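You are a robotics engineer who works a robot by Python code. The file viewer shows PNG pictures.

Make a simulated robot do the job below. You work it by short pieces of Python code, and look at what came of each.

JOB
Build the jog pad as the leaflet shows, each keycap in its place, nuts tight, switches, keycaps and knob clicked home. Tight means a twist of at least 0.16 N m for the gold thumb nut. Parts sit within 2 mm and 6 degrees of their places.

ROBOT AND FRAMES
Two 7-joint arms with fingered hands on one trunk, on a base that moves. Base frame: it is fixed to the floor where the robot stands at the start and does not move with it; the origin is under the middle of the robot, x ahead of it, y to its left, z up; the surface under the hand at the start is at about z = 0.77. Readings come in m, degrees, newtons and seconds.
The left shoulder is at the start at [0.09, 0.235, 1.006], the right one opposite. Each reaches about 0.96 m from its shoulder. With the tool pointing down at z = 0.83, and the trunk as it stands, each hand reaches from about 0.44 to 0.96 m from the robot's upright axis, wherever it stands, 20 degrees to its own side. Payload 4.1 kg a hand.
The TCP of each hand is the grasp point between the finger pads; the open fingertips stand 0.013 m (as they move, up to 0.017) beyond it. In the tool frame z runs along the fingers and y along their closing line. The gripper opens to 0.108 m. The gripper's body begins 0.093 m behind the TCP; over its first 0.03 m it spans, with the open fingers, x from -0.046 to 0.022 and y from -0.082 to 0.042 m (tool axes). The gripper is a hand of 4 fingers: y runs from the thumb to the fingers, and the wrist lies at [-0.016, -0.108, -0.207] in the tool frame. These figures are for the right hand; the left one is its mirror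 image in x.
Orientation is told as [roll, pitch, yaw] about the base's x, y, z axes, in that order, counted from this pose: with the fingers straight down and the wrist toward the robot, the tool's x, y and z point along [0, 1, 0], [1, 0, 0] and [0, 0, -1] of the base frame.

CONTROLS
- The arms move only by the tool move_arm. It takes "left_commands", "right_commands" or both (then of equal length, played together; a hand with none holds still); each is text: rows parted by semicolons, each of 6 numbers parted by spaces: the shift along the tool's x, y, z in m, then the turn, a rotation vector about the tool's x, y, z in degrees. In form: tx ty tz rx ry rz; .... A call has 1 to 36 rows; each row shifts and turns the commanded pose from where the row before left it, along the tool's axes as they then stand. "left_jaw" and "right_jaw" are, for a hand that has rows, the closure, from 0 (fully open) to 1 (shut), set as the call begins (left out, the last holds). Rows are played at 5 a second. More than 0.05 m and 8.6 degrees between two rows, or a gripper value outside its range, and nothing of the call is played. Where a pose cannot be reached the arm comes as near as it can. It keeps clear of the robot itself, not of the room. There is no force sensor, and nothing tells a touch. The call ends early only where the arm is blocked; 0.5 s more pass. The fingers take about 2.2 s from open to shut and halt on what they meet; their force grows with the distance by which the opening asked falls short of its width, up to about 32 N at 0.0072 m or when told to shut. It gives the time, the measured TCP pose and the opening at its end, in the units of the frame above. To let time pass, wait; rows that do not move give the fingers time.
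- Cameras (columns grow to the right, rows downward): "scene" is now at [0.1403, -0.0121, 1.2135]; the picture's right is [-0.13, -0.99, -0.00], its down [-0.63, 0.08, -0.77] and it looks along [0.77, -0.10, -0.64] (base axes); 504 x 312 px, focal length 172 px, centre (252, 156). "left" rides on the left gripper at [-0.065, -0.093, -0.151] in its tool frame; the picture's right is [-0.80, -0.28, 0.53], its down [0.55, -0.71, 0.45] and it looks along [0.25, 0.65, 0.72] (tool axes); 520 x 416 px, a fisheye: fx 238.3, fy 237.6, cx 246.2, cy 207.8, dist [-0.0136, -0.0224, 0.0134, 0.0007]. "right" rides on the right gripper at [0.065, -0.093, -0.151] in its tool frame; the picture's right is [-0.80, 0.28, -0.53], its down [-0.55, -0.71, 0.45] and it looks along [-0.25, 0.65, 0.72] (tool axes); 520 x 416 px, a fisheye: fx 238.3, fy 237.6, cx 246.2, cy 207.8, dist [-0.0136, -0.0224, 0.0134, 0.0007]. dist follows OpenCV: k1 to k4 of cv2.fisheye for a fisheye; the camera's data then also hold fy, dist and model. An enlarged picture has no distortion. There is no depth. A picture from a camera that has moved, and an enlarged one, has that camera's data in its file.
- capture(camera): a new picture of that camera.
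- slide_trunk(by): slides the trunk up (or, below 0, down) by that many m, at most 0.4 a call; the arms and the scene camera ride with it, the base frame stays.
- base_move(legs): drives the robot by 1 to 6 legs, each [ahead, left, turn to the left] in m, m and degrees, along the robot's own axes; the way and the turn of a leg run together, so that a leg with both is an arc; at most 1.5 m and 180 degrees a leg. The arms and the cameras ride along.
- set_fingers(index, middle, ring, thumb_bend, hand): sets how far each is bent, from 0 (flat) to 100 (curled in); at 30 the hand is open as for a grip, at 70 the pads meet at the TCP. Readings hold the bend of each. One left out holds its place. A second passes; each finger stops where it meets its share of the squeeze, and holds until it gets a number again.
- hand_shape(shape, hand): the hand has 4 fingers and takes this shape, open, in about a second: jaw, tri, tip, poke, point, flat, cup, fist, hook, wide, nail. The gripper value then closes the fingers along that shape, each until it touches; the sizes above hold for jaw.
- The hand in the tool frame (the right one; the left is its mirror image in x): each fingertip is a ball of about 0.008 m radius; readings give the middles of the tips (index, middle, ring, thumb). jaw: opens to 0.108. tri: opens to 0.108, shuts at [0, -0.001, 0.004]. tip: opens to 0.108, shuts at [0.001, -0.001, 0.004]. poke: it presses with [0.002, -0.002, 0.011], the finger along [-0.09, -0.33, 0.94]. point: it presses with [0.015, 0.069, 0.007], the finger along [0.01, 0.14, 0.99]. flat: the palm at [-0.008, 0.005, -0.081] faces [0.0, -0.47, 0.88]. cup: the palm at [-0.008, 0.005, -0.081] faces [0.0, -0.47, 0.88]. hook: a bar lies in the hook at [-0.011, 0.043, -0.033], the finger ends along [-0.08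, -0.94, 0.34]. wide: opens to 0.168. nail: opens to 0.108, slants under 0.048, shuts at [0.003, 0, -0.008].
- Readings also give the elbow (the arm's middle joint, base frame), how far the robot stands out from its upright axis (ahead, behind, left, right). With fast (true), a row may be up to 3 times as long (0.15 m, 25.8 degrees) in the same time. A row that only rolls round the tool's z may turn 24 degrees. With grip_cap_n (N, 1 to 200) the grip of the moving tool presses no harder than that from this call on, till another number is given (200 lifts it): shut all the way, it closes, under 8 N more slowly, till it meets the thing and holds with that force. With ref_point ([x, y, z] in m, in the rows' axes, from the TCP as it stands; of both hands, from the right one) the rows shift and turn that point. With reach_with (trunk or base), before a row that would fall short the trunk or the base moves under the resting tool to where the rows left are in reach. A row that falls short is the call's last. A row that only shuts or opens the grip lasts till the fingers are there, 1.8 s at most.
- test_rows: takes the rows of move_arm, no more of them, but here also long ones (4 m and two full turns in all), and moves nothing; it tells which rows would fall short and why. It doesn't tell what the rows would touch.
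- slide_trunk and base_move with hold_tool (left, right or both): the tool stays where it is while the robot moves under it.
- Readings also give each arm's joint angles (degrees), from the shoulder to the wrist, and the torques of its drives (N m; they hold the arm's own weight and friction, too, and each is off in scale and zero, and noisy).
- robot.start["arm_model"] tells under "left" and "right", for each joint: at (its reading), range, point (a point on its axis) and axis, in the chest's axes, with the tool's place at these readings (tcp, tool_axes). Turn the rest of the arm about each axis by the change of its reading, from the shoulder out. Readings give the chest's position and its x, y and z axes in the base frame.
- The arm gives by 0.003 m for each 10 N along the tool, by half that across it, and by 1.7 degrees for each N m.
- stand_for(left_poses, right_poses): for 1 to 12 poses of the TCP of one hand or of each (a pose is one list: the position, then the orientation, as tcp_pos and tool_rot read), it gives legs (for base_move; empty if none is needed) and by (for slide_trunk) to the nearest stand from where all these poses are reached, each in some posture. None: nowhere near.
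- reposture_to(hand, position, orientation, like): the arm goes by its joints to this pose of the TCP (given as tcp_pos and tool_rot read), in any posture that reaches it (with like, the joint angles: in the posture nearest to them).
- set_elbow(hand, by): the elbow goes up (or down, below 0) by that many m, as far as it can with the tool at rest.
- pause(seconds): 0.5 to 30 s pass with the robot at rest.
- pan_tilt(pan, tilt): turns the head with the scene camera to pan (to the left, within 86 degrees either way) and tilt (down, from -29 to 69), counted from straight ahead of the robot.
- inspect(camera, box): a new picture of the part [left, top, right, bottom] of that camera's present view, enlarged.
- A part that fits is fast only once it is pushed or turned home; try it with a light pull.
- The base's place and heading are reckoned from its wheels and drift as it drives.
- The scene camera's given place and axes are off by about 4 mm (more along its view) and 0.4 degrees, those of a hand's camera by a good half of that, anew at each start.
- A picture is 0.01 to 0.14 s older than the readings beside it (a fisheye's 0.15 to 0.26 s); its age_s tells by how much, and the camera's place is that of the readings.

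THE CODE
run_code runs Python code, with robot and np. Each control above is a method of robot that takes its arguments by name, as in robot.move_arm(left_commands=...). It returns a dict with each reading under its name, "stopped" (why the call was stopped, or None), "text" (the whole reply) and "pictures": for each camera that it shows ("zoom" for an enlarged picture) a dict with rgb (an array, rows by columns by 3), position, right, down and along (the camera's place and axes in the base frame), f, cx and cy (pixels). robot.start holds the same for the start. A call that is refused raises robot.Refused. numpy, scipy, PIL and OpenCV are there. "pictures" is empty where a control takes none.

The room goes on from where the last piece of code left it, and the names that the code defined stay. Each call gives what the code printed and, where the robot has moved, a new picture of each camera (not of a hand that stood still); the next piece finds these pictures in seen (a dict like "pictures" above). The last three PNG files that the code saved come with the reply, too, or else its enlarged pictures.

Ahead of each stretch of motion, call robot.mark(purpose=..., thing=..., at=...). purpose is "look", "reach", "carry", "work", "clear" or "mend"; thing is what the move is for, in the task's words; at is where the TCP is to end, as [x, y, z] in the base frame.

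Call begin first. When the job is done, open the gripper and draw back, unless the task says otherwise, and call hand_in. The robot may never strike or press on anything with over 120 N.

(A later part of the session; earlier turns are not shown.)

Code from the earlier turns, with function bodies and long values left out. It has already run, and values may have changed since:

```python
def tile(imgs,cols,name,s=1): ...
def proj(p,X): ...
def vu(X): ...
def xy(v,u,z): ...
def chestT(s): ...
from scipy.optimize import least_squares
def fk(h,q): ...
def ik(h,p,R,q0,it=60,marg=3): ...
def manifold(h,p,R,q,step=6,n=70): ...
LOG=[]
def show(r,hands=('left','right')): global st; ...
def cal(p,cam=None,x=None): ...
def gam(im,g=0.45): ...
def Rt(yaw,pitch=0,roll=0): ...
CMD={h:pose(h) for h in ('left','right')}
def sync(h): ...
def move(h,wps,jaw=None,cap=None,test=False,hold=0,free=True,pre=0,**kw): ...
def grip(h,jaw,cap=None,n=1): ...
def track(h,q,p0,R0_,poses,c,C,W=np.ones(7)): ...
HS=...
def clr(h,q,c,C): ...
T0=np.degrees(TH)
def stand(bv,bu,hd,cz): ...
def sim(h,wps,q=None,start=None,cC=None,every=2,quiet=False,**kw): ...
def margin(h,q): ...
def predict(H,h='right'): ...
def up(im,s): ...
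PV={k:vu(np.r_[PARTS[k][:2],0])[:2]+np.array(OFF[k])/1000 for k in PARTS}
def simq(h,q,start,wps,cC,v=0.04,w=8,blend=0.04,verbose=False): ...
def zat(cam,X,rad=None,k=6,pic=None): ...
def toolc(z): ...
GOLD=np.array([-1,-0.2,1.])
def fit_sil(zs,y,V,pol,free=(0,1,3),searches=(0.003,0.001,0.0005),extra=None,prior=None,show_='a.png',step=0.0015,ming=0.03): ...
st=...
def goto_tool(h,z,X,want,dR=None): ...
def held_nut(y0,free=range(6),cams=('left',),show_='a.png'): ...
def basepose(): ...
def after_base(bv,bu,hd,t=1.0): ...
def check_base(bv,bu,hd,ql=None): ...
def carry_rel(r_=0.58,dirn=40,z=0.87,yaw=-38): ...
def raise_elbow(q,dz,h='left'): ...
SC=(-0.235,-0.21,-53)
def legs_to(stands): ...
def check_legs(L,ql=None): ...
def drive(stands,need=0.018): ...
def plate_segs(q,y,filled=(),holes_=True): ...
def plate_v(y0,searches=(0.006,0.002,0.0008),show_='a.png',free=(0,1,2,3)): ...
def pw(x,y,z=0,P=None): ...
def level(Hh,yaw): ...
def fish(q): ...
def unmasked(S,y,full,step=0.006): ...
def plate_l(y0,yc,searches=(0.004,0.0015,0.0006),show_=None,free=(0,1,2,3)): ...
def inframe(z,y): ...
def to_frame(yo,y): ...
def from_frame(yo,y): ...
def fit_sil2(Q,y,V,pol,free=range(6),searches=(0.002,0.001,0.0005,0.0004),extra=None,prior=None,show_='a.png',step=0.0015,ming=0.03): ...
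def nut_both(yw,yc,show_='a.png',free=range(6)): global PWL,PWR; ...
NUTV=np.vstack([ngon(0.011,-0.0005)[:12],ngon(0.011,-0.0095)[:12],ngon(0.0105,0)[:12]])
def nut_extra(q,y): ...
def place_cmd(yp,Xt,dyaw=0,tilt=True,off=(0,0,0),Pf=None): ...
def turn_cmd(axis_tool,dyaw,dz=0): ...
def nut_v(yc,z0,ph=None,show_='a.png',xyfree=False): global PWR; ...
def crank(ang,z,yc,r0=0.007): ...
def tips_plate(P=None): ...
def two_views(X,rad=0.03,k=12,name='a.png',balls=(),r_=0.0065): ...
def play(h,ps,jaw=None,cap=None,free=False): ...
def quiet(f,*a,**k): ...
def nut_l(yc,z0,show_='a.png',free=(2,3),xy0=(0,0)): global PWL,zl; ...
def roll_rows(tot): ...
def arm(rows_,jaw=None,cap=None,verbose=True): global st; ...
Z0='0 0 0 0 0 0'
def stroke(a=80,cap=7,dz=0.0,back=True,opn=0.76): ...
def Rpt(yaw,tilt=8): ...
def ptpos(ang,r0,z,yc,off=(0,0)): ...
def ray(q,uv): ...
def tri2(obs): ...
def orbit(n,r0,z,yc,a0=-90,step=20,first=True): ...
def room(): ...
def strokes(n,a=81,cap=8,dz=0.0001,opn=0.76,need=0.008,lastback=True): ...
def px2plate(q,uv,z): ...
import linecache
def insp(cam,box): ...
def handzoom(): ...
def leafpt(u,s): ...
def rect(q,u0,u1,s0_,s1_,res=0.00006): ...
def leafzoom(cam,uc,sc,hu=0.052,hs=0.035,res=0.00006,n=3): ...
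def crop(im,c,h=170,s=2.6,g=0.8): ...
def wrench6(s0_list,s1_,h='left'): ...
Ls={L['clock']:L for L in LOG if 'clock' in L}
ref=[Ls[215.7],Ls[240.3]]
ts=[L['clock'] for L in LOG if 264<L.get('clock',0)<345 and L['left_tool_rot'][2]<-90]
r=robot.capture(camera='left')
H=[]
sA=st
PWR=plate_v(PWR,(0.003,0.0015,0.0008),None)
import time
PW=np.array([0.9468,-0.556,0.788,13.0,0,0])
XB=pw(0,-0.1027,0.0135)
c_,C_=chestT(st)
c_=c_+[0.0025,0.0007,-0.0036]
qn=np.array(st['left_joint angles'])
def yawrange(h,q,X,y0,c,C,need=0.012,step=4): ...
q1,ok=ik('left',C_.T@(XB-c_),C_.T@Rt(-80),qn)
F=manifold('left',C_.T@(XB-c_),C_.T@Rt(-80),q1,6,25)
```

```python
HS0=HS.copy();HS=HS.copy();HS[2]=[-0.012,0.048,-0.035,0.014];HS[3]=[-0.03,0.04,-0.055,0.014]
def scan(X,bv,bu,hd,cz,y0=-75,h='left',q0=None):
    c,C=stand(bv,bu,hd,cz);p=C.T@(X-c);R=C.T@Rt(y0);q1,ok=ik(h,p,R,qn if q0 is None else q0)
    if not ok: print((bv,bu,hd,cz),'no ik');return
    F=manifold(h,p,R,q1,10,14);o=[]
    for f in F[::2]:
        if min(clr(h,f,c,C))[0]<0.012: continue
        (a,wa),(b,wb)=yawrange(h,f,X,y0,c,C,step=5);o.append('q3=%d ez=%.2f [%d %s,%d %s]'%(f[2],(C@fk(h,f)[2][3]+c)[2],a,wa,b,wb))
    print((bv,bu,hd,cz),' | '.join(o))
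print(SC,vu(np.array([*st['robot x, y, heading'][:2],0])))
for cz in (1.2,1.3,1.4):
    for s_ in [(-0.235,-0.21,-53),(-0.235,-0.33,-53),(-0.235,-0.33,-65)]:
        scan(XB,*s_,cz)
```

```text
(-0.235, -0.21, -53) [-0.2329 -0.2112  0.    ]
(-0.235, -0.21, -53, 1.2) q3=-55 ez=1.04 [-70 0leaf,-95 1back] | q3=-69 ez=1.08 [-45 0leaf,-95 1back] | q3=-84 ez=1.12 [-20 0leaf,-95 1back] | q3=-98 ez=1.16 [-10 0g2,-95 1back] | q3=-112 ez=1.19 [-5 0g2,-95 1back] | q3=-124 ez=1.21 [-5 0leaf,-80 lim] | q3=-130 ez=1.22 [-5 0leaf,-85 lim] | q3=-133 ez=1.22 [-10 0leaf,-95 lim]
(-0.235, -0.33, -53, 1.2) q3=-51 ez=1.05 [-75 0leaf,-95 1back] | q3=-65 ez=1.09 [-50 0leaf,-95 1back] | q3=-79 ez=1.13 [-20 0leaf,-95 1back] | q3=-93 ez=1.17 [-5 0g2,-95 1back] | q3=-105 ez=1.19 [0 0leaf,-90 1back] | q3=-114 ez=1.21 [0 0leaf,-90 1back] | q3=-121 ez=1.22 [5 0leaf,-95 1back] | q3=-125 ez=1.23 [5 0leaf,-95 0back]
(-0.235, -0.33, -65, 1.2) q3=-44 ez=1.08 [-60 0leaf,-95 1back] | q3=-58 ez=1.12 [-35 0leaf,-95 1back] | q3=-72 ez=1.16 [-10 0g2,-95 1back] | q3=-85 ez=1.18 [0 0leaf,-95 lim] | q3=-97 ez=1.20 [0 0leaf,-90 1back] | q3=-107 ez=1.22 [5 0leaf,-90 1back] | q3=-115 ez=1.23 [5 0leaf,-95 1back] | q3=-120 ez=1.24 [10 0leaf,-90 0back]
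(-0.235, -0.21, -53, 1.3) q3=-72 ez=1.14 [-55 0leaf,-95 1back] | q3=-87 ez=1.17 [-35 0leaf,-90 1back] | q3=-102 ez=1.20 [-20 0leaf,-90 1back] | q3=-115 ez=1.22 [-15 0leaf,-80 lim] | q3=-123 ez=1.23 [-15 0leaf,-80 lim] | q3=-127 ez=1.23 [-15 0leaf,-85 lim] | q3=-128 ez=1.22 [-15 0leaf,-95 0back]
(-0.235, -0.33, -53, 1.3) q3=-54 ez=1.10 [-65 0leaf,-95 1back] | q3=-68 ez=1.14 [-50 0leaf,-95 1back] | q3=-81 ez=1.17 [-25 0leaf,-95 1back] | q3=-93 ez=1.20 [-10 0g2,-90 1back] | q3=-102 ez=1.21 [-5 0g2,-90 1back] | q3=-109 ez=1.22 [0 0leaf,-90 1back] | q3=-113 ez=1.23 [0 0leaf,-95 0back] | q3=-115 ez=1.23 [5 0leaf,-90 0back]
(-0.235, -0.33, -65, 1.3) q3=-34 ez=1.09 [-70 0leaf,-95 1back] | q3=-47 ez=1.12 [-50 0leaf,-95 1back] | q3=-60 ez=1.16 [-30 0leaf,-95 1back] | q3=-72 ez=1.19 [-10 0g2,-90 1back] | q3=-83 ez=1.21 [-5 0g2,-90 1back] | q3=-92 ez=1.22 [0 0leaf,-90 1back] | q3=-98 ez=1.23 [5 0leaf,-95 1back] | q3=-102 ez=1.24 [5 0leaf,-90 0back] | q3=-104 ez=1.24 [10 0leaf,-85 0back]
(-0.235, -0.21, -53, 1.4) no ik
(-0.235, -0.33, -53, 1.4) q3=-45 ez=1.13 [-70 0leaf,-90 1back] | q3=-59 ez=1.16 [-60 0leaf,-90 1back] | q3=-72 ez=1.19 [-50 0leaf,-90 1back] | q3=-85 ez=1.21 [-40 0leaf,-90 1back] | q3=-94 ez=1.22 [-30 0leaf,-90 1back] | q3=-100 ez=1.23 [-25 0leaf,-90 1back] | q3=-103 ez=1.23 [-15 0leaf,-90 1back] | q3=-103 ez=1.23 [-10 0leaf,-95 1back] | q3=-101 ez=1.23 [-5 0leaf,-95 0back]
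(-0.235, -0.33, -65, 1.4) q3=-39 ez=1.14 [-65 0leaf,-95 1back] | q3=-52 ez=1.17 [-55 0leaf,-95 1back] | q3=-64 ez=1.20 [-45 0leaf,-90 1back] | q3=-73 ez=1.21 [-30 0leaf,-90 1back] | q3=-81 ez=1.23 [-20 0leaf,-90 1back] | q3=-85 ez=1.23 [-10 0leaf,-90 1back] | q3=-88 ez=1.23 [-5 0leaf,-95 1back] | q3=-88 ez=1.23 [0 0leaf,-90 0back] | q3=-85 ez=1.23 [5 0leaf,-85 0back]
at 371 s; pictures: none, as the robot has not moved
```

```python
src={k:''.join(v[2]) for k,v in linecache.cache.items() if k.startswith('code') and len(v)>2};ks=sorted(src,key=lambda k:int(k[4:]))
prev=None
for L in LOG:
    b=L.get('robot x, y, heading')
    if b and (prev is None or np.abs(np.array(b)-prev).max()>0.01):
        print(L['clock'],b,np.round(vu(np.array([b[0],b[1],0]))[:2],3),round(b[2]-T0,1),L['chest position'][2],L.get('left_joint angles'),L.get('stands out'));prev=np.array(b)
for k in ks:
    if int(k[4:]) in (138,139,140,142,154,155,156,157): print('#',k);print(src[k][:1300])
```

```text
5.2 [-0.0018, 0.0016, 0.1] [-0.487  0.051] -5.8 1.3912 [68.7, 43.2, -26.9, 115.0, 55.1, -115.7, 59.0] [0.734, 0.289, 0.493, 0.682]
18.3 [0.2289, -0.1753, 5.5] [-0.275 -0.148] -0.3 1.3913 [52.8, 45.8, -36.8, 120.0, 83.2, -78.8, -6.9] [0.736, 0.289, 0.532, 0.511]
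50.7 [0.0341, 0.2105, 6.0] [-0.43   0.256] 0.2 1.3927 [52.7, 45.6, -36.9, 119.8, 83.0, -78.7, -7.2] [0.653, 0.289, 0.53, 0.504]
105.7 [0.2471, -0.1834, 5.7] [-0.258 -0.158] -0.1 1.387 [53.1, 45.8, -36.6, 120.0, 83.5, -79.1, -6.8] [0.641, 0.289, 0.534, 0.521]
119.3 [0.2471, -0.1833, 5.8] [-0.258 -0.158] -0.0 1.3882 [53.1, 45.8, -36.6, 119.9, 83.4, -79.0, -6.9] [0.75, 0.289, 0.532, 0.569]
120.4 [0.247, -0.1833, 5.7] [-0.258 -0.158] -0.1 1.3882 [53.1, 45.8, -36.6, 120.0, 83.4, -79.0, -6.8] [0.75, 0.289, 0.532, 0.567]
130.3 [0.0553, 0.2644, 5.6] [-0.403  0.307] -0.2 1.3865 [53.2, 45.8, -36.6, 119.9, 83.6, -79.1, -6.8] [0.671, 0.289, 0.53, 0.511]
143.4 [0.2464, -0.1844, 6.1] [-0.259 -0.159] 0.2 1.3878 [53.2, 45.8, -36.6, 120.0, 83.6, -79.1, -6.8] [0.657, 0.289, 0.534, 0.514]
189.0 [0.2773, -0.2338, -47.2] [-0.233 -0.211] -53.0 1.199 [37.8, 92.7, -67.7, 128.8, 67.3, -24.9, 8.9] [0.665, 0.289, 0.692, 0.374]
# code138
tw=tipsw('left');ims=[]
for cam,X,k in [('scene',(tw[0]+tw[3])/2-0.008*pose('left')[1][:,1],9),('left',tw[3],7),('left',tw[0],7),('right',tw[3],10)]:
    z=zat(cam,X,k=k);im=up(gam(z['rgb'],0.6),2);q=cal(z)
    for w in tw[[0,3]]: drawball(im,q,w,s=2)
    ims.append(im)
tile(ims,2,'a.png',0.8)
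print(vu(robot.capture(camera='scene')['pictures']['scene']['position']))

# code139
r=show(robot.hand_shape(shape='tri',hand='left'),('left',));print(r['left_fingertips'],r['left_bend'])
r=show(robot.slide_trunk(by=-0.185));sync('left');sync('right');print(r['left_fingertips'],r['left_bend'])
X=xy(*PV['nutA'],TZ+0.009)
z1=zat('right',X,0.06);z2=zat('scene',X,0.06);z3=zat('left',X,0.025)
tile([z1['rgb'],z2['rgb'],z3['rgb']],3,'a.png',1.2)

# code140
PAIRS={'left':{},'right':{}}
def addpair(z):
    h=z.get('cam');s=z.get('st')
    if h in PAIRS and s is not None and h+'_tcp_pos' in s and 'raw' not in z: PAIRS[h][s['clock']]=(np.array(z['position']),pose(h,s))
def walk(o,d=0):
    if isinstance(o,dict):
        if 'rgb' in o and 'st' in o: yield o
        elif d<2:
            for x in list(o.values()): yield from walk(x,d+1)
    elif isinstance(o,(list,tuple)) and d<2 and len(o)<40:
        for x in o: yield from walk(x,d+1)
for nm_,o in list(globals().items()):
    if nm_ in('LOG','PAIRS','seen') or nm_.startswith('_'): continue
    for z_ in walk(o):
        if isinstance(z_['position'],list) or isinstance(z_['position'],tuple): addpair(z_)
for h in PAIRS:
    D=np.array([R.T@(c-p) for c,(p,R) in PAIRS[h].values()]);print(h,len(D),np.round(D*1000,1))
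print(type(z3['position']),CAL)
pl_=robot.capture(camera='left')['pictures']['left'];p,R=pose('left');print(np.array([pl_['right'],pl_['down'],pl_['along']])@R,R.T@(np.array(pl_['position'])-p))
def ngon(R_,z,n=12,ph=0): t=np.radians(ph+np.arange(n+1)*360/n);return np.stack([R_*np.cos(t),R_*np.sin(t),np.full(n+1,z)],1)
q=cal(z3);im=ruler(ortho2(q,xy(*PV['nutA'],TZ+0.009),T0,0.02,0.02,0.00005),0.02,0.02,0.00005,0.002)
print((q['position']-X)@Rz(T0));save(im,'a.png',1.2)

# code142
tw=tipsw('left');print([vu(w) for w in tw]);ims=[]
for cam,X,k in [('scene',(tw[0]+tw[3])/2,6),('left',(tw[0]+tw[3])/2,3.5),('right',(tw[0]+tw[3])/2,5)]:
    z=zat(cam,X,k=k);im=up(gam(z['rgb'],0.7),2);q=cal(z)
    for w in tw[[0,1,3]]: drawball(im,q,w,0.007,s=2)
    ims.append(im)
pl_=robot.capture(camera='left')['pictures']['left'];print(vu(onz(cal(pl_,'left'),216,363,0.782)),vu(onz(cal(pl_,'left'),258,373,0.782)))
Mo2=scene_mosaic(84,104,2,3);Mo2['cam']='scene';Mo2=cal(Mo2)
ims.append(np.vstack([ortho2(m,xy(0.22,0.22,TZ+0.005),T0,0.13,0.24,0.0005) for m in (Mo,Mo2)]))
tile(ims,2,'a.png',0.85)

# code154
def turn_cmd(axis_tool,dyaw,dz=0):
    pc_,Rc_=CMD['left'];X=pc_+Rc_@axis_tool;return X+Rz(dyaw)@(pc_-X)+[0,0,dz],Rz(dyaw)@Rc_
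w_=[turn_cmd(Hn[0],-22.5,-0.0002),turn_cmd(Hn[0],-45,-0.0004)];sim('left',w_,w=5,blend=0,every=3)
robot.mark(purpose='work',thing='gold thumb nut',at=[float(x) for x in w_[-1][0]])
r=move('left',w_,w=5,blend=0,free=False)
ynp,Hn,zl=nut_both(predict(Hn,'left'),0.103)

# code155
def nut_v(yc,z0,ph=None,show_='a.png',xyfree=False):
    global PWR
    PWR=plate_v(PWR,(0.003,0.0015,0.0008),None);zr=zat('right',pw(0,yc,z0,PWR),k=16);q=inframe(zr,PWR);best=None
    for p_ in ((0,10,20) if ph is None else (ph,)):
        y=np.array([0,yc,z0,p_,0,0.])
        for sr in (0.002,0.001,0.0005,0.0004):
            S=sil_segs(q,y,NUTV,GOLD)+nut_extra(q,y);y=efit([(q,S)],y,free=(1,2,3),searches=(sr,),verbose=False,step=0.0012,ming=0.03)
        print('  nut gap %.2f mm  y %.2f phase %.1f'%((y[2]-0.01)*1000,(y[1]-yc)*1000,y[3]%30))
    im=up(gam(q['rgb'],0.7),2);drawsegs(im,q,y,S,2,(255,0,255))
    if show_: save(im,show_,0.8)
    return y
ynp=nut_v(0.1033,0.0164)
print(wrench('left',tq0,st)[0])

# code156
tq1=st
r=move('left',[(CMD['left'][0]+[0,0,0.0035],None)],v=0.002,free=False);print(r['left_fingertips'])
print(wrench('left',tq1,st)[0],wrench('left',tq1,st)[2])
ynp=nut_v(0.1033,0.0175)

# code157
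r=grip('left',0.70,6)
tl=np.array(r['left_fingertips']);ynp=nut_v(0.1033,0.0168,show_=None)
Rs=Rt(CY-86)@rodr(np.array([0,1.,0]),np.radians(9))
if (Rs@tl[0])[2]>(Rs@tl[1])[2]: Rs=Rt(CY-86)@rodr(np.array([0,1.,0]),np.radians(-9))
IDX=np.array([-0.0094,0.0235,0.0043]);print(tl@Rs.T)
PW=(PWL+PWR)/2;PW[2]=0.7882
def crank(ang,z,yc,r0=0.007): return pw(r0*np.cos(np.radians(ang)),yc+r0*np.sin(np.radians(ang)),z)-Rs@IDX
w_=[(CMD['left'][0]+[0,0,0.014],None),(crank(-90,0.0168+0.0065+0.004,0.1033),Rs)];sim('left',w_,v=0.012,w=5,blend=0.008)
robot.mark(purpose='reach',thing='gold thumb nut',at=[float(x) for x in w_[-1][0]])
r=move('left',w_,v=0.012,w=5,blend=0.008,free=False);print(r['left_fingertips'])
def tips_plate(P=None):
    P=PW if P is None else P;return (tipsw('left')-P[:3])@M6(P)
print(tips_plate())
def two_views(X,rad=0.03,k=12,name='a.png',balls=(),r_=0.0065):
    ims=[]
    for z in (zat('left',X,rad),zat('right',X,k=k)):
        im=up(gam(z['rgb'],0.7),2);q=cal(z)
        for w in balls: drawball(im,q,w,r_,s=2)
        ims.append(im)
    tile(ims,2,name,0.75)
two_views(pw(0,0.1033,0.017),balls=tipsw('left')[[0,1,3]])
at 371 s; pictures: none, as the robot has not moved
```

```python
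GREL=(0.615,36,0.875,-46)
def stand_part(v,u,bv,r=0.615,dirn=36):
    du=np.sqrt(r*r-(v-bv)**2);return (bv,float(u-du),float(np.degrees(np.arctan2(du,v-bv))-dirn))
SB=stand_part(*PV['nutB'],-0.285);print(SB)
w=[(CMD['left'][0]+[0,0,0.04],None),carry_rel(*GREL)]
q,e=sim('left',w,v=0.035,blend=0.03,quiet=True)
print(check_legs(legs_to([SB]),q),check_legs(legs_to([(-0.285,-0.2,-28),SB]),q))
```

```text
(-0.285, -0.22322028569487962, 21.147115656531085)
rows 7 worst (0.041, 'leaf', 2, 6) end [ 25  89 -46 129  73 -35   5] 
base clearance {'left': (0.041, 'leaf', 0, 0.0), 'right': (0.063, 'leaf', 0, 0.2)}
base clearance {'left': (0.041, 'leaf', 0, 0.0), 'right': (0.063, 'leaf', 0, 0.8)}
0.041 0.041
at 371 s; pictures: none, as the robot has not moved
```

```python
robot.mark(purpose='clear',thing='gold thumb nut',at=[float(x) for x in w[-1][0]])
move('left',w,v=0.035,blend=0.03,jaw=0.67,cap=6)
robot.mark(purpose='reach',thing='second gold thumb nut',at=[float(x) for x in xy(*PV['nutB'],0.785)])
drive([SB]);time.sleep(0.4)
X=xy(*PV['nutB'],0.78)
z1=zat('left',X,0.03);z2=zat('scene',X,0.03);z3=zat('right',X,0.03)
tile([up(gam(z['rgb'],0.7),2) for z in (z1,z2,z3)],3,'a.png',0.62)
print([np.round(vu(z['position']),3) for z in (z1,z2,z3)])
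```

```text
t 372.5 stopped None base [0.2773, -0.2338, -47.2] chest [0.282, -0.233, 1.1983]
left [0.8819, -0.3548, 0.8732] vu [ 0.3562 -0.3932  0.8732] [0.3, -0.2, -93.0] w 0.0346 q [23.7, 89.1, -46.1, 129.0, 71.9, -34.3, 4.4]
  rows 7 err mm [ 1.3 -1.5 -1.8] deg [-0.22 -0.29  0.2 ] [57.0, 57.0, 95.0, 58.0]
base clearance {'left': (0.043, 'leaf', 0, 0.0), 'right': (0.063, 'leaf', 0, 0.2)}
t 376.2 stopped None base [0.2248, -0.2502, 27.1] chest [0.2308, -0.2447, 1.1975]
left [0.5102, 0.2991, 0.874] vu [0.0531 0.2952 0.874 ] [-0.1, -0.1, -18.9] w 0.0346 q [23.8, 89.2, -46.1, 128.9, 72.4, -34.4, 4.1]
[array([-0.059,  0.275,  1.026]), array([-0.17 , -0.186,  1.389]), array([0.171, 0.056, 1.289])]
at 376 s; pictures: scene, right, left, a.png
```

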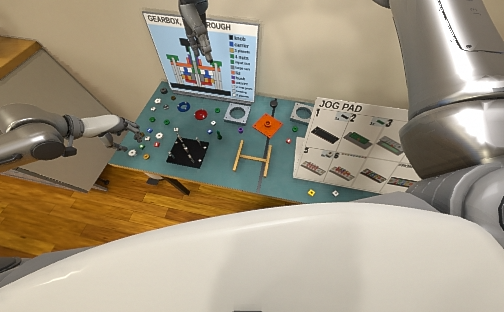

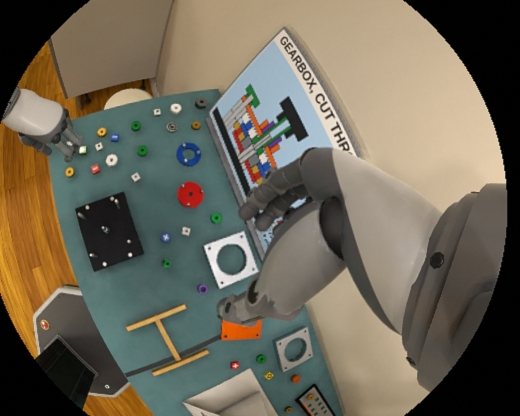

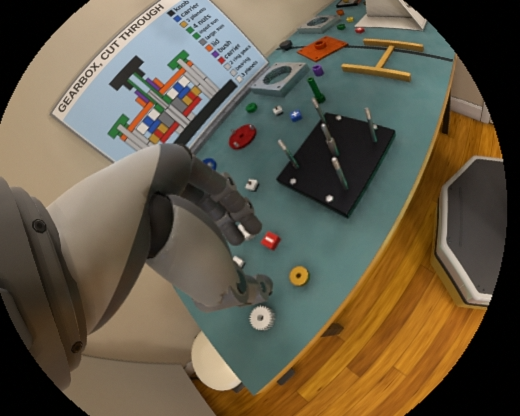

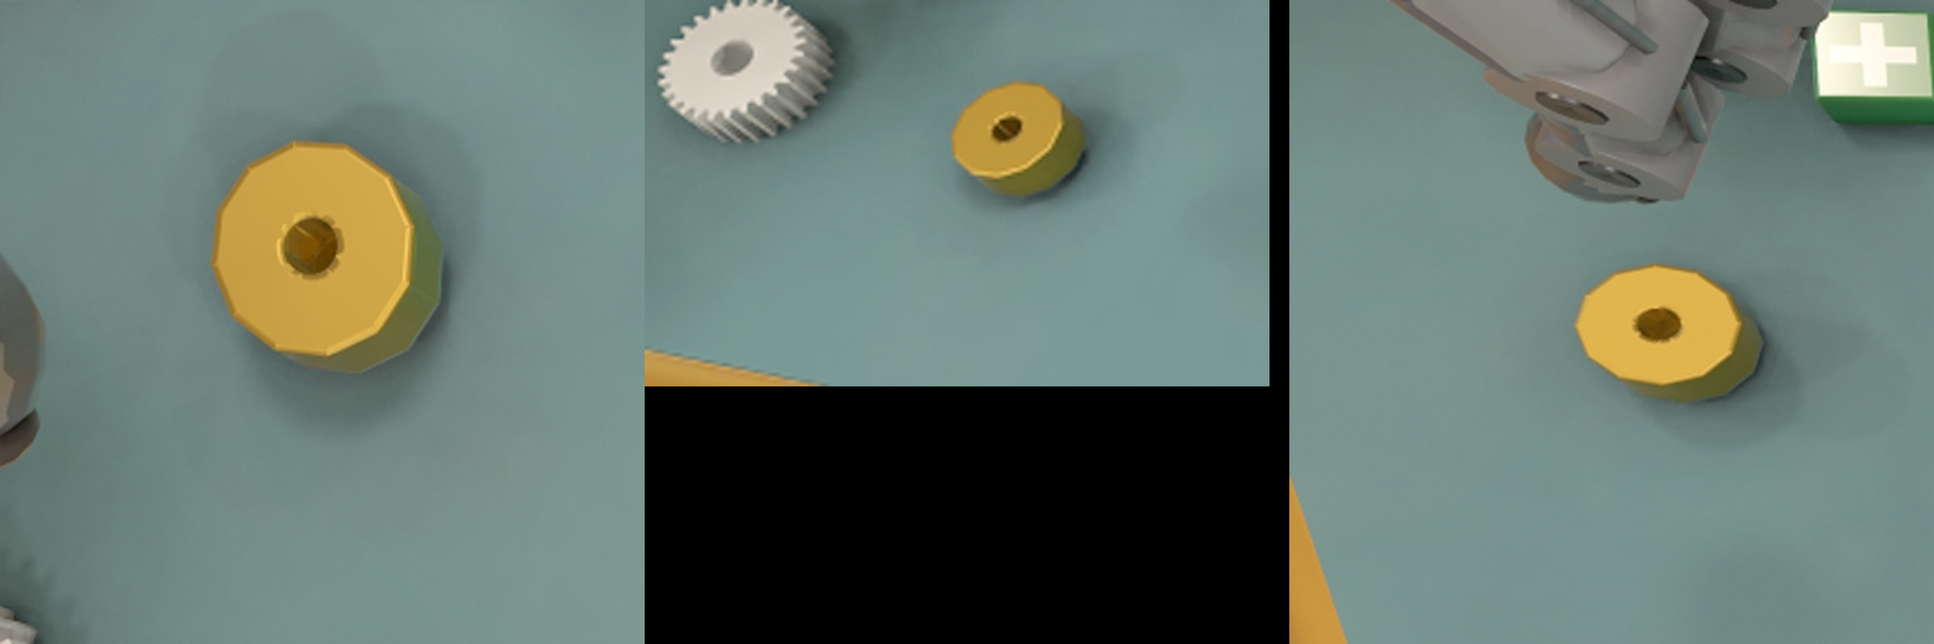

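```python
best=None
for p_ in (0,10,20):
    y,t=quiet(fit_sil,[z1],np.r_[xy(*PV['nutB'],0.785),p_,0,0],NUTV,GOLD,free=(0,1,3),extra=nut_extra,searches=(0.004,0.002,0.001,0.0005),show_=None);print(t.strip())
for zs in ([z1,z3],[z1,z2],[z2,z3]):
    yy=fit_sil(zs,y,NUTV,GOLD,free=(0,1,2,3),extra=nut_extra,searches=(0.004,0.002,0.001,0.0005),show_=None)
ims=[];ZP={}
for nm in ('redm','s2'):
    X=xy(*PV[nm],0.778)
    for cam in ('left','scene','right'):
        z=zat(cam,X,0.02);ZP[nm,cam]=z;ims.append(up(gam(z['rgb'],0.7),2))
tile(ims,3,'a.png',0.62)
```

```text
efit [ 0.5075  0.2938  0.785  -6.4463  0.      0.    ] n 54 inl 41 med 0.074
efit [ 0.5075  0.2938  0.785  -6.4648  0.      0.    ] n 54 inl 43 med 0.082
efit [ 0.5075  0.2938  0.785  -6.4713  0.      0.    ] n 54 inl 44 med 0.073
efit [ 0.5102  0.2951  0.7871 -9.2441  0.      0.    ] n 71 inl 36 med 0.237
efit [ 0.5092  0.2942  0.7825 -8.724   0.      0.    ] n 110 inl 52 med 0.274
efit [ 0.51    0.296   0.7804 -5.7394  0.      0.    ] n 78 inl 50 med 0.148
at 376 s; pictures: a.png
```

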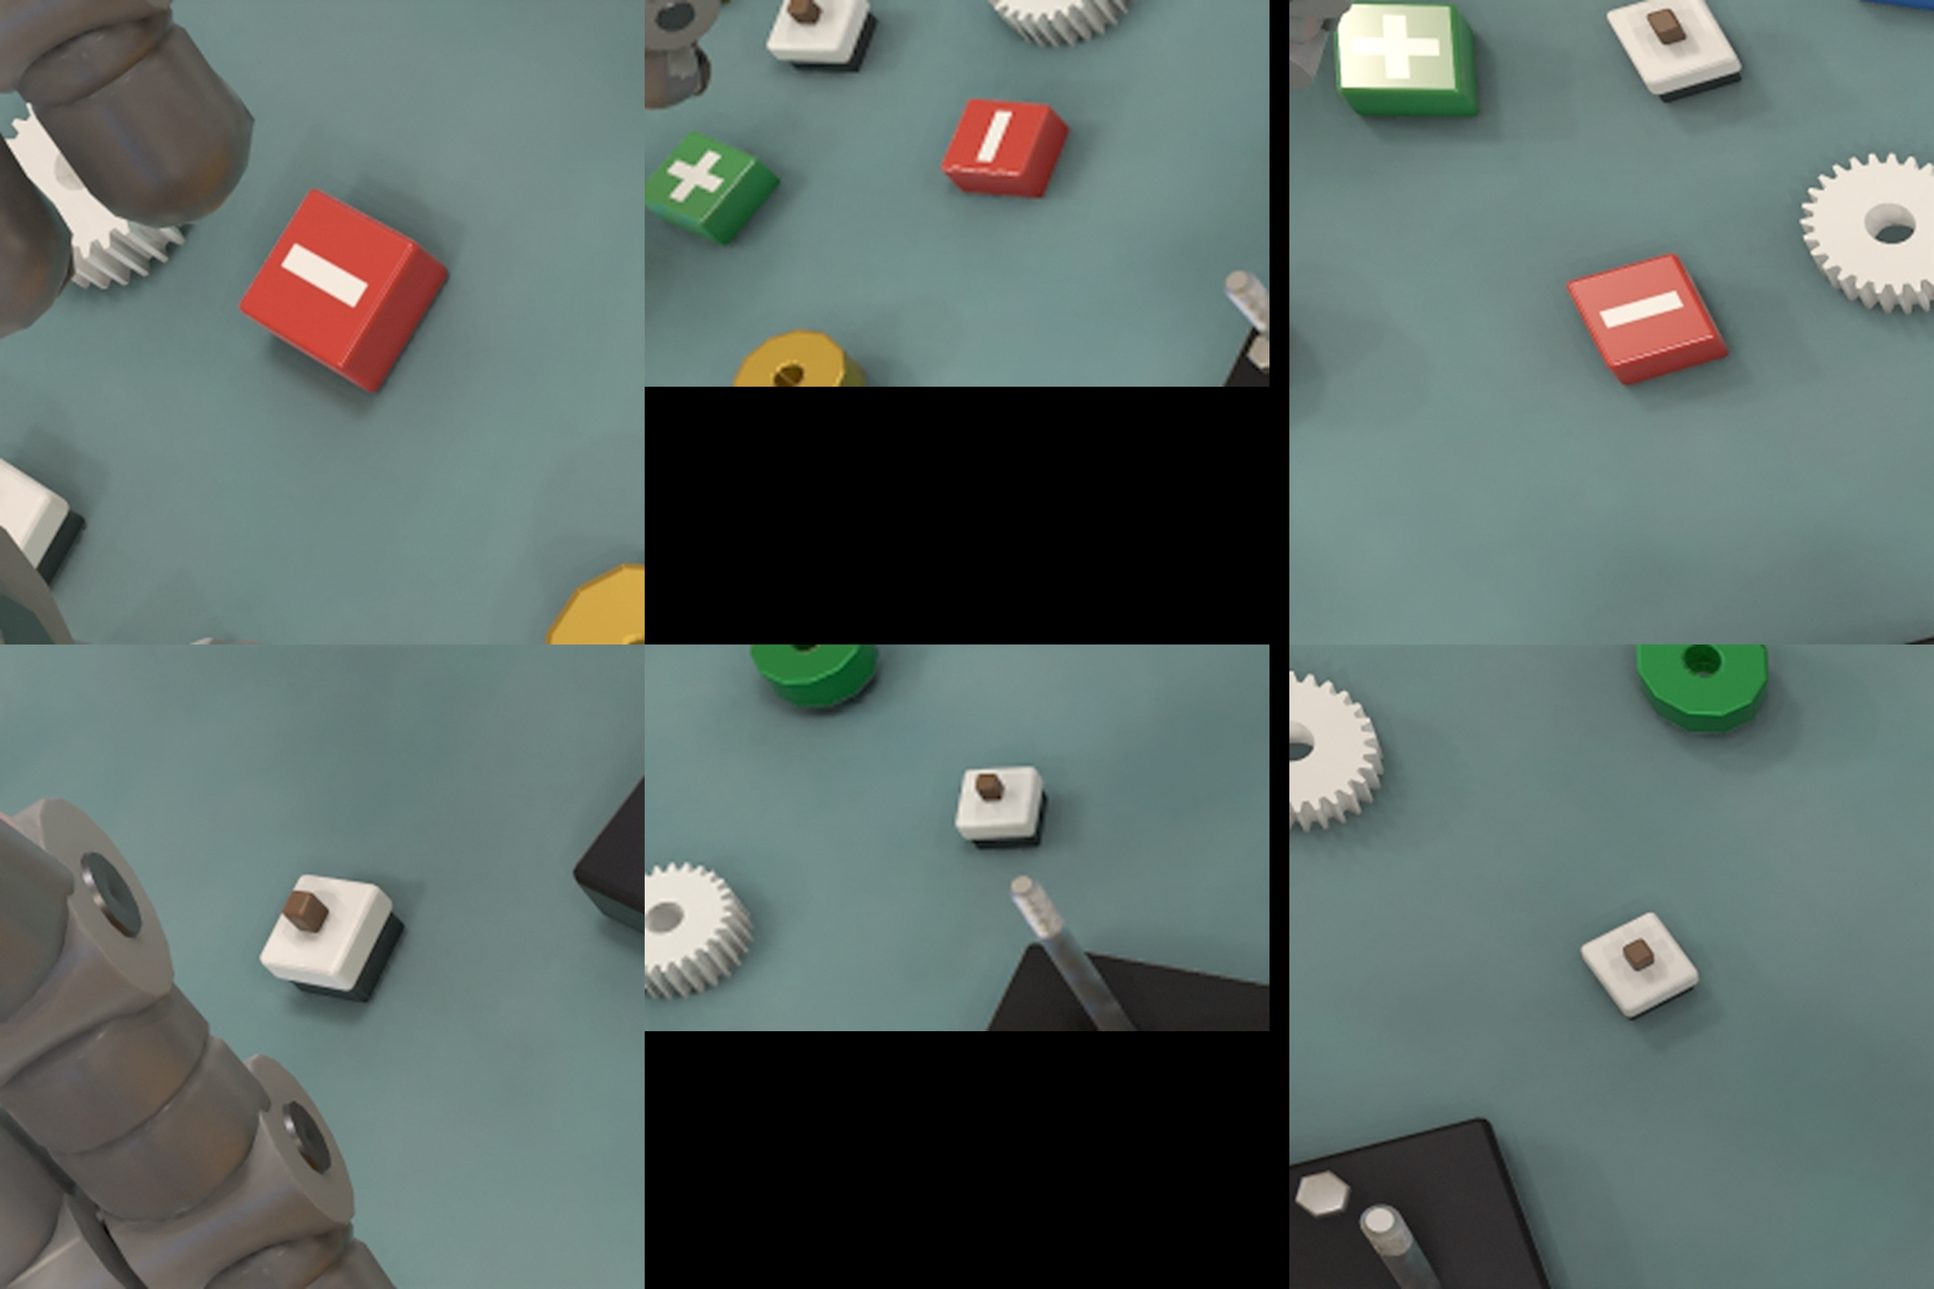

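```python
def tri2(obs,X0):
    s=least_squares(lambda X:np.concatenate([(proj(q,X[None])[0]-uv) for q,uv in obs]),np.array(X0,float),x_scale=1e-3);return s.x,np.round(s.fun,1)
W_=644.8;k_=1.24
def T3(zl_,zr_,a,b,col=2): 
    X,r_=tri2([(cal(zl_),np.array(a)/k_),(cal(zr_),(np.array(b)-[col*W_,0])/k_)],xy(0.1,0.28,0.78));return np.round(vu(X),4),r_
print('nut',T3(z1,z3,(311,245),(1658,324)),T3(z1,z2,(311,245),(1007,129),1))
a,b,c=ZP['redm','left'],ZP['redm','right'],ZP['redm','scene']
print('bar',T3(a,b,(324,275),(1641,309)),T3(a,c,(324,275),(994,136),1))
for nm,p1,p2 in [('A',(315,190),(1712,333)),('B',(415,243),(1603,358)),('C',(343,364),(1568,282)),('D',(241,303),(1676,255)),('B_',(448,273),(1624,385))]: print(nm,T3(a,b,p1,p2))
print('B_',T3(a,c,(448,273),(1042,197),1))
```

```text
nut (array([0.0509, 0.2909, 0.7833]), array([-5.9,  2.1, -2.2, 10.2])) (array([0.0511, 0.2903, 0.7822]), array([-1.1, -0.7, -0.2,  2.7]))
bar (array([0.1137, 0.2788, 0.7804]), array([-5.1,  1.9, -1.6,  8. ])) (array([0.1141, 0.2782, 0.7792]), array([-0.6, -0.3,  0.1,  1.2]))
A (array([0.1227, 0.2714, 0.7804]), array([-6.6,  2.4, -2. , 10.1]))
B (array([0.1054, 0.2696, 0.7816]), array([-8. ,  2.9, -2.6, 12.6]))
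C (array([0.1043, 0.286 , 0.7799]), array([-6.5,  2.4, -2. , 10.4]))
D (array([0.1216, 0.288 , 0.7798]), array([-5.5,  2. , -1.5,  8.5]))
B_ (array([0.1061, 0.2694, 0.7705]), array([-5.1,  1.8, -1.7,  8. ]))
B_ (array([0.1066, 0.2687, 0.7693]), array([-1.1, -0.5,  0.1,  2.1]))
at 376 s; pictures: none, as the robot has not moved
```

```python
z1=zat('left',X_:=xy(0.051,0.291,0.78),0.03)
yn=fit_sil([z1],np.r_[xy(0.051,0.2906,0.783),-6.5,0,0],NUTV,GOLD,free=(0,1,3),extra=nut_extra,searches=(0.003,0.001,0.0005),show_=None)
tg=goto_tool('left',z1,yn[:3],[0.0003,0.0005,0.0012]);print(tg[0])
move('left',[(tg[0]+[0,0,0.02],None),tg],v=0.03,blend=0.01,free=False);time.sleep(0.3)
y1,Hn,z=held_nut(yn,free=(0,1,2,3),show_='b.png');print(y1-yn)
z2=zat('scene',yn[:3],0.04);z3=zat('right',yn[:3],0.04);tile([up(gam(z['rgb'],0.7),2) for z in (z2,z3)],2,'a.png',0.7)
```

```text
efit [ 0.5084  0.294   0.783  -7.7996  0.      0.    ] n 54 inl 51 med 0.088
[0.5083 0.2936 0.7834]
t 377.8 stopped None base [0.2248, -0.2502, 27.1] chest [0.2308, -0.2445, 1.1975]
left [0.5101, 0.2939, 0.7836] vu [0.0524 0.2901 0.7836] [-0.1, 0.0, -18.9] w 0.0346 q [18.1, 79.6, -49.7, 122.2, 60.7, -31.7, 4.1]
  rows 6 err mm [1.8 0.3 0.2] deg [ 0.03  0.09 -0.  ] [57.0, 57.0, 95.0, 58.0]
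efit [ 0.5069  0.294   0.7841 -5.7642  0.      0.    ] n 60 inl 53 med 0.05
nut in tool [ 0.0002 -0.0009 -0.0001] tilt [0. 0.] axis [0. 0. 1.]
[-0.0015 -0.0001  0.0011  2.0354  0.      0.    ]
at 378 s; pictures: scene, left, b.png, a.png
```

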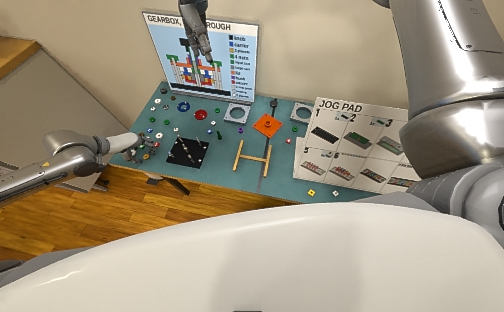

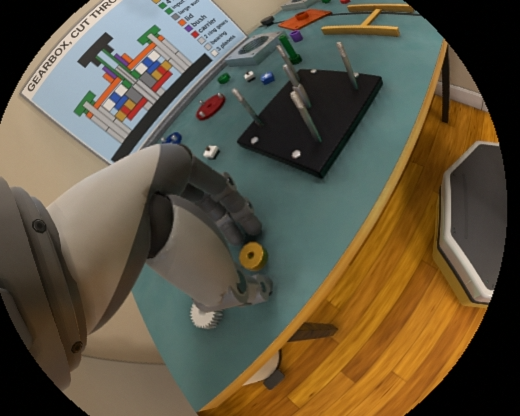

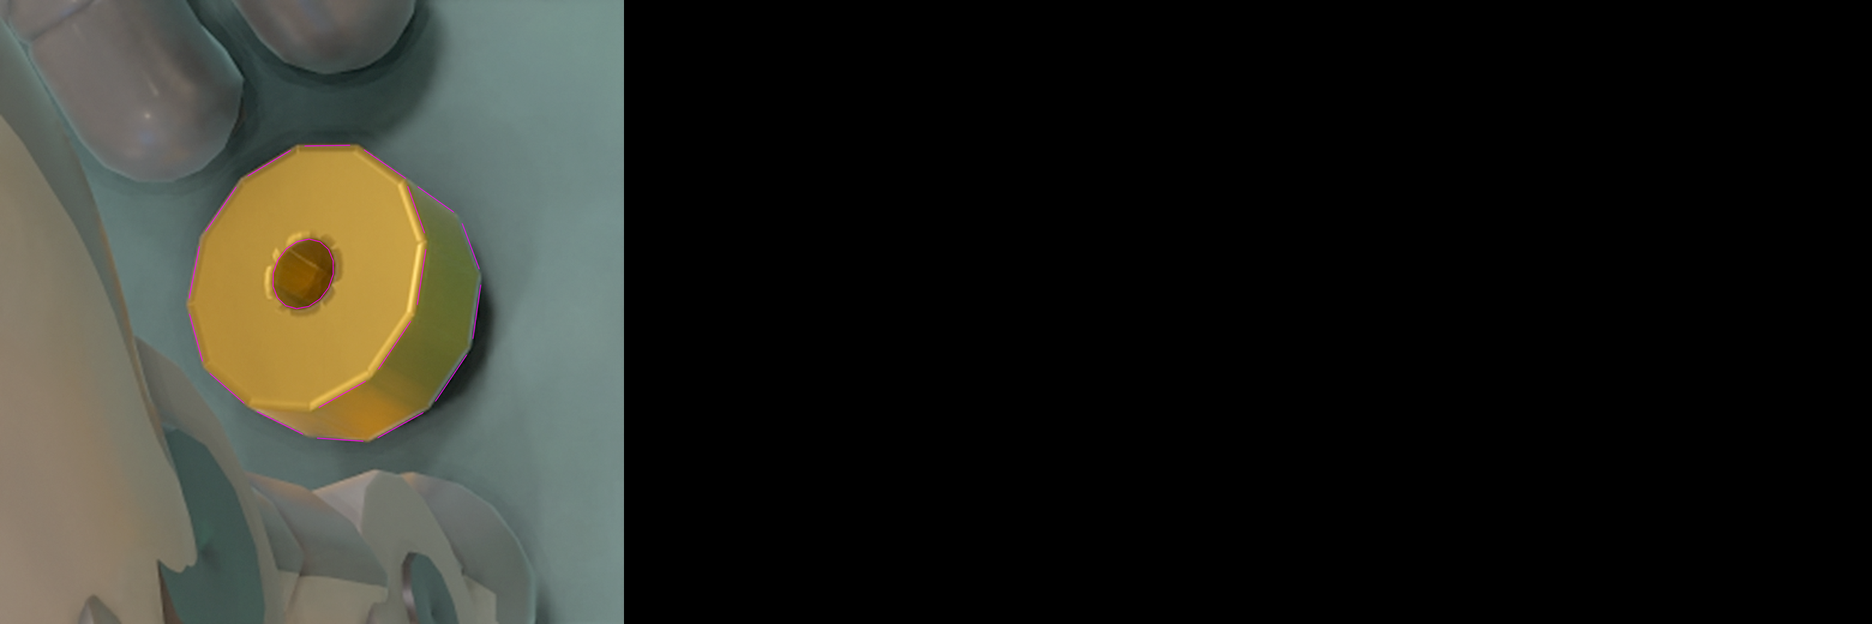

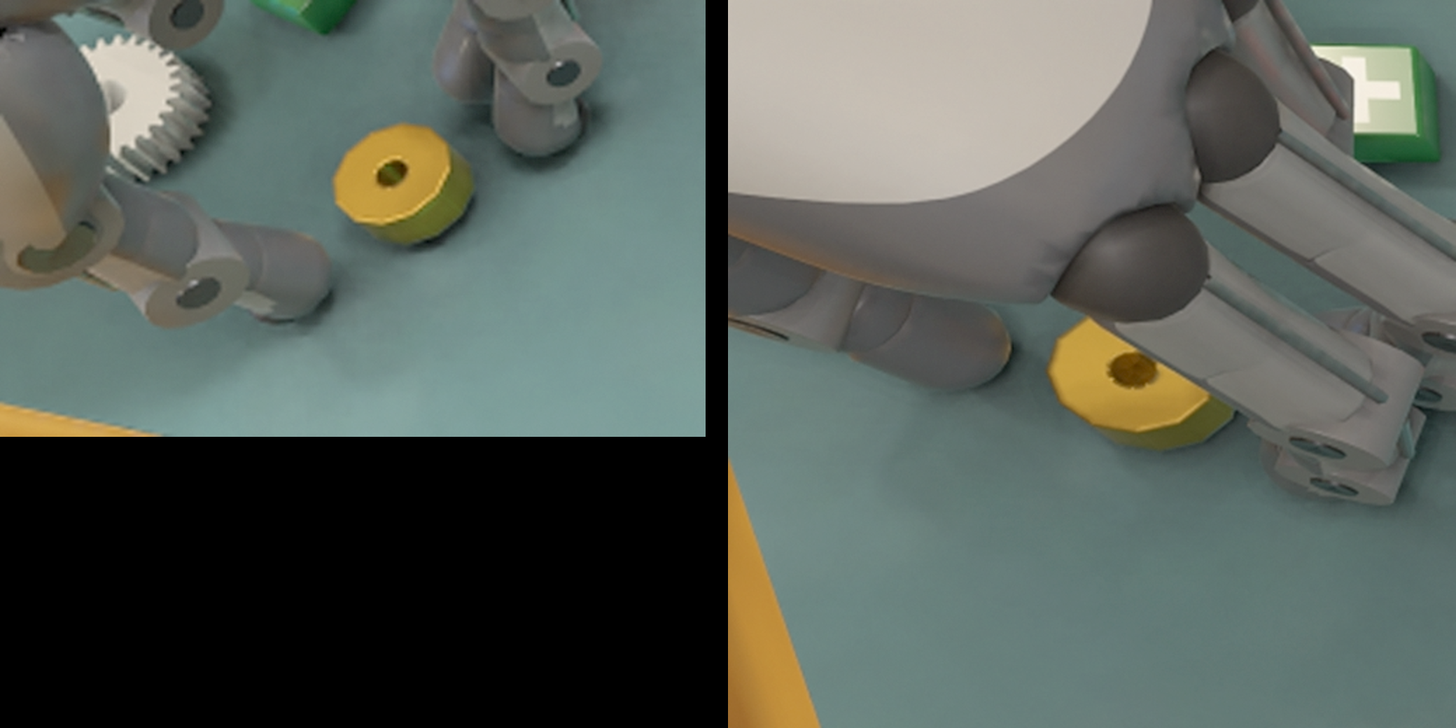

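```python
grip('left',1.0,6)
robot.mark(purpose='carry',thing='second gold thumb nut',at=[float(x) for x in XB])
y1,Hn,z=held_nut(y1,free=(0,1,2,3),show_=None)
move('left',[(CMD['left'][0]+[0,0,0.012],None),carry_rel(*GREL)],v=0.025,blend=0.01);time.sleep(0.3)
yn,Hn,z=held_nut(predict(Hn,'left'))
cC,fmap,dR=after_base(*SC);p0,R0_=CMD['left'];qn=np.array(st['left_joint angles'])
for dz in (0.08,0.12,0.16,0.2):
    q1=raise_elbow(qn,dz);print(dz,np.round(q1),check_legs(legs_to([SC]),q1))
    q2,e=simq('left',q1,(fmap(p0),dR@R0_),[(XB+[0,0,0.055],Rt(-70)),(XB,Rt(-55))],cC)
    print('   elbow',np.round(vu(cC[1]@fk('left',q2)[2][3]+cC[0]),3),yawrange('left',q2,XB,-55,*cC))
```

```text
t 379.1 stopped None base [0.2248, -0.2502, 27.1] chest [0.2308, -0.2444, 1.1975]
left [0.5101, 0.2941, 0.7839] vu [0.0525 0.2903 0.7839] [-0.1, 0.0, -18.9] w 0.0152 q [18.1, 79.6, -49.7, 122.2, 60.7, -31.7, 4.1]
   [65.0, 65.0, 96.0, 64.0] [[-0.0097, 0.0139, 0.0038], [0.0093, 0.0138, 0.0037], [0.0265, -0.0074, -0.0611], [0.0, -0.0167, 0.0033]]
efit [ 0.5069  0.2943  0.783  -6.9969  0.      0.    ] n 48 inl 39 med 0.089
nut in tool [ 0.0004 -0.001   0.0012] tilt [0. 0.] axis [0. 0. 1.]
t 380.8 stopped None base [0.2248, -0.2502, 27.1] chest [0.2308, -0.2444, 1.1975]
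left [0.5049, 0.299, 0.8753] vu [0.0478 0.2957 0.8753] [0.0, -0.1, -18.9] w 0.0144 q [22.6, 90.2, -45.6, 129.8, 72.1, -33.6, 4.4]
  rows 6 err mm [1.9 0.7 0.3] deg [-0.03 -0.09  0.  ] [65.0, 65.0, 100.0, 64.0]
efit [ 0.5047  0.2995  0.8735 -9.2039  0.0336  0.9039] n 45 inl 38 med 0.09
nut in tool [0.0005 0.001  0.0014] tilt [0.0336 0.9039] axis [-0.0019 -0.0157  0.9999]
base clearance {'left': (0.039, 'leaf', 0, 1.0), 'right': (0.062, 'leaf', 0, 0.8)}
0.08 [  67.   95. -101.  130.   62.  -17.   17.] 0.039
  n 12 worst (0.034, 'back', 2, 11) margin 15 maxstep 11 end [ 66  47 -87  82  44 -42  66] 
   elbow [ 0.364 -0.276  1.12 ] [(-7, '0g2'), (-95, '1back')]
base clearance {'left': (0.039, 'leaf', 0, 1.0), 'right': (0.062, 'leaf', 0, 0.8)}
0.12 [  67.   95. -101.  130.   62.  -17.   17.] 0.039
  n 12 worst (0.034, 'back', 2, 11) margin 15 maxstep 11 end [ 66  47 -87  82  44 -42  66] 
   elbow [ 0.364 -0.276  1.12 ] [(-7, '0g2'), (-95, '1back')]
base clearance {'left': (0.039, 'leaf', 0, 1.0), 'right': (0.062, 'leaf', 0, 0.8)}
0.16 [  67.   95. -101.  130.   62.  -17.   17.] 0.039
  n 12 worst (0.034, 'back', 2, 11) margin 15 maxstep 11 end [ 66  47 -87  82  44 -42  66] 
   elbow [ 0.364 -0.276  1.12 ] [(-7, '0g2'), (-95, '1back')]
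base clearance {'left': (0.039, 'leaf', 0, 1.0), 'right': (0.062, 'leaf', 0, 0.8)}
0.2 [  67.   95. -101.  130.   62.  -17.   17.] 0.039
  n 12 worst (0.034, 'back', 2, 11) margin 15 maxstep 11 end [ 66  47 -87  82  44 -42  66] 
   elbow [ 0.364 -0.276  1.12 ] [(-7, '0g2'), (-95, '1back')]
at 381 s; pictures: scene, left, a.png
```

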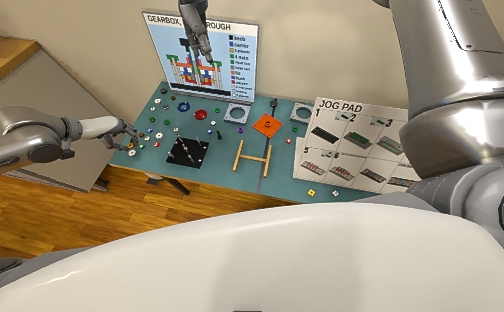

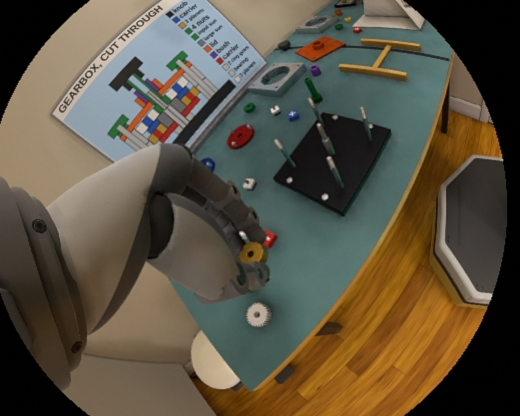

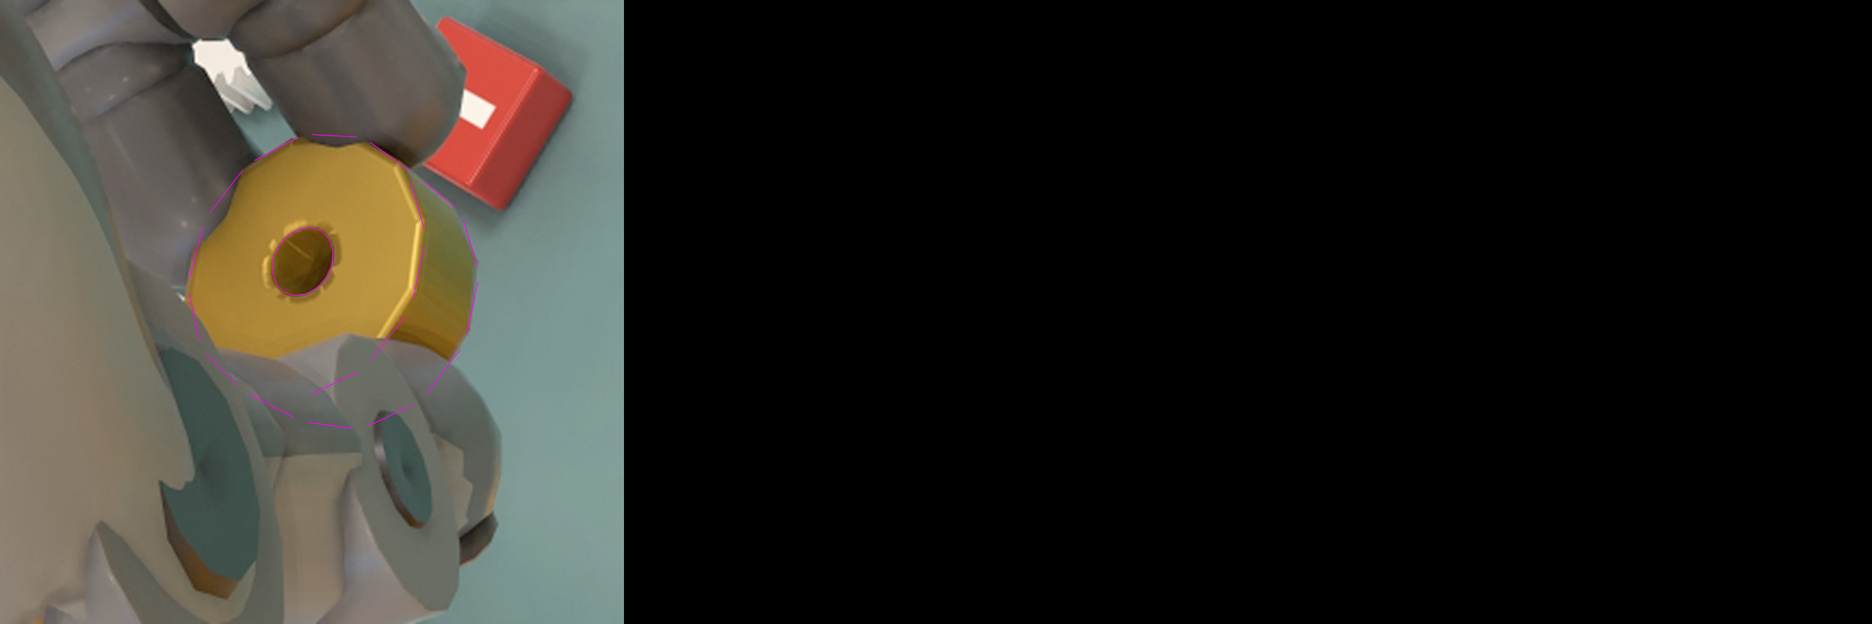

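```python
dzr=fk('left',q1)[2][3][2]-fk('left',qn)[2][3][2];print(dzr,st['left_elbow'])
r=show(robot.set_elbow(hand='left',by=float(round(dzr,3))),('left',));sync('left');print(r['left_elbow'])
drive([SC]);time.sleep(0.3)
PWR=plate_v(PW,(0.008,0.003,0.001,0.0008),'a.png')
```

```text
0.0770659335607003 [0.0802, 0.3694, 1.1961]
t 382.5 stopped None base [0.2248, -0.2502, 27.1] chest [0.2308, -0.2435, 1.1986]
left [0.5047, 0.2995, 0.8757] vu [0.0476 0.2962 0.8757] [-0.1, -0.1, -18.9] w 0.0131 q [63.4, 95.5, -97.2, 129.9, 62.8, -18.1, 15.5]
[0.1167, 0.3722, 1.2696]
base clearance {'left': (0.041, 'leaf', 0, 1.0), 'right': (0.061, 'leaf', 0, 0.8)}
t 386.7 stopped None base [0.2783, -0.2357, -46.6] chest [0.2816, -0.2342, 1.1992]
left [0.8813, -0.3432, 0.8751] vu [ 0.3568 -0.3816  0.8751] [0.0, 0.0, -92.4] w 0.0136 q [63.3, 95.5, -97.1, 129.9, 62.9, -18.1, 15.5]
efit [ 0.9472 -0.556   0.7887 13.2699  0.      0.    ] n 365 inl 365 med 0.079
at 387 s; pictures: scene, right, left, a.png
```

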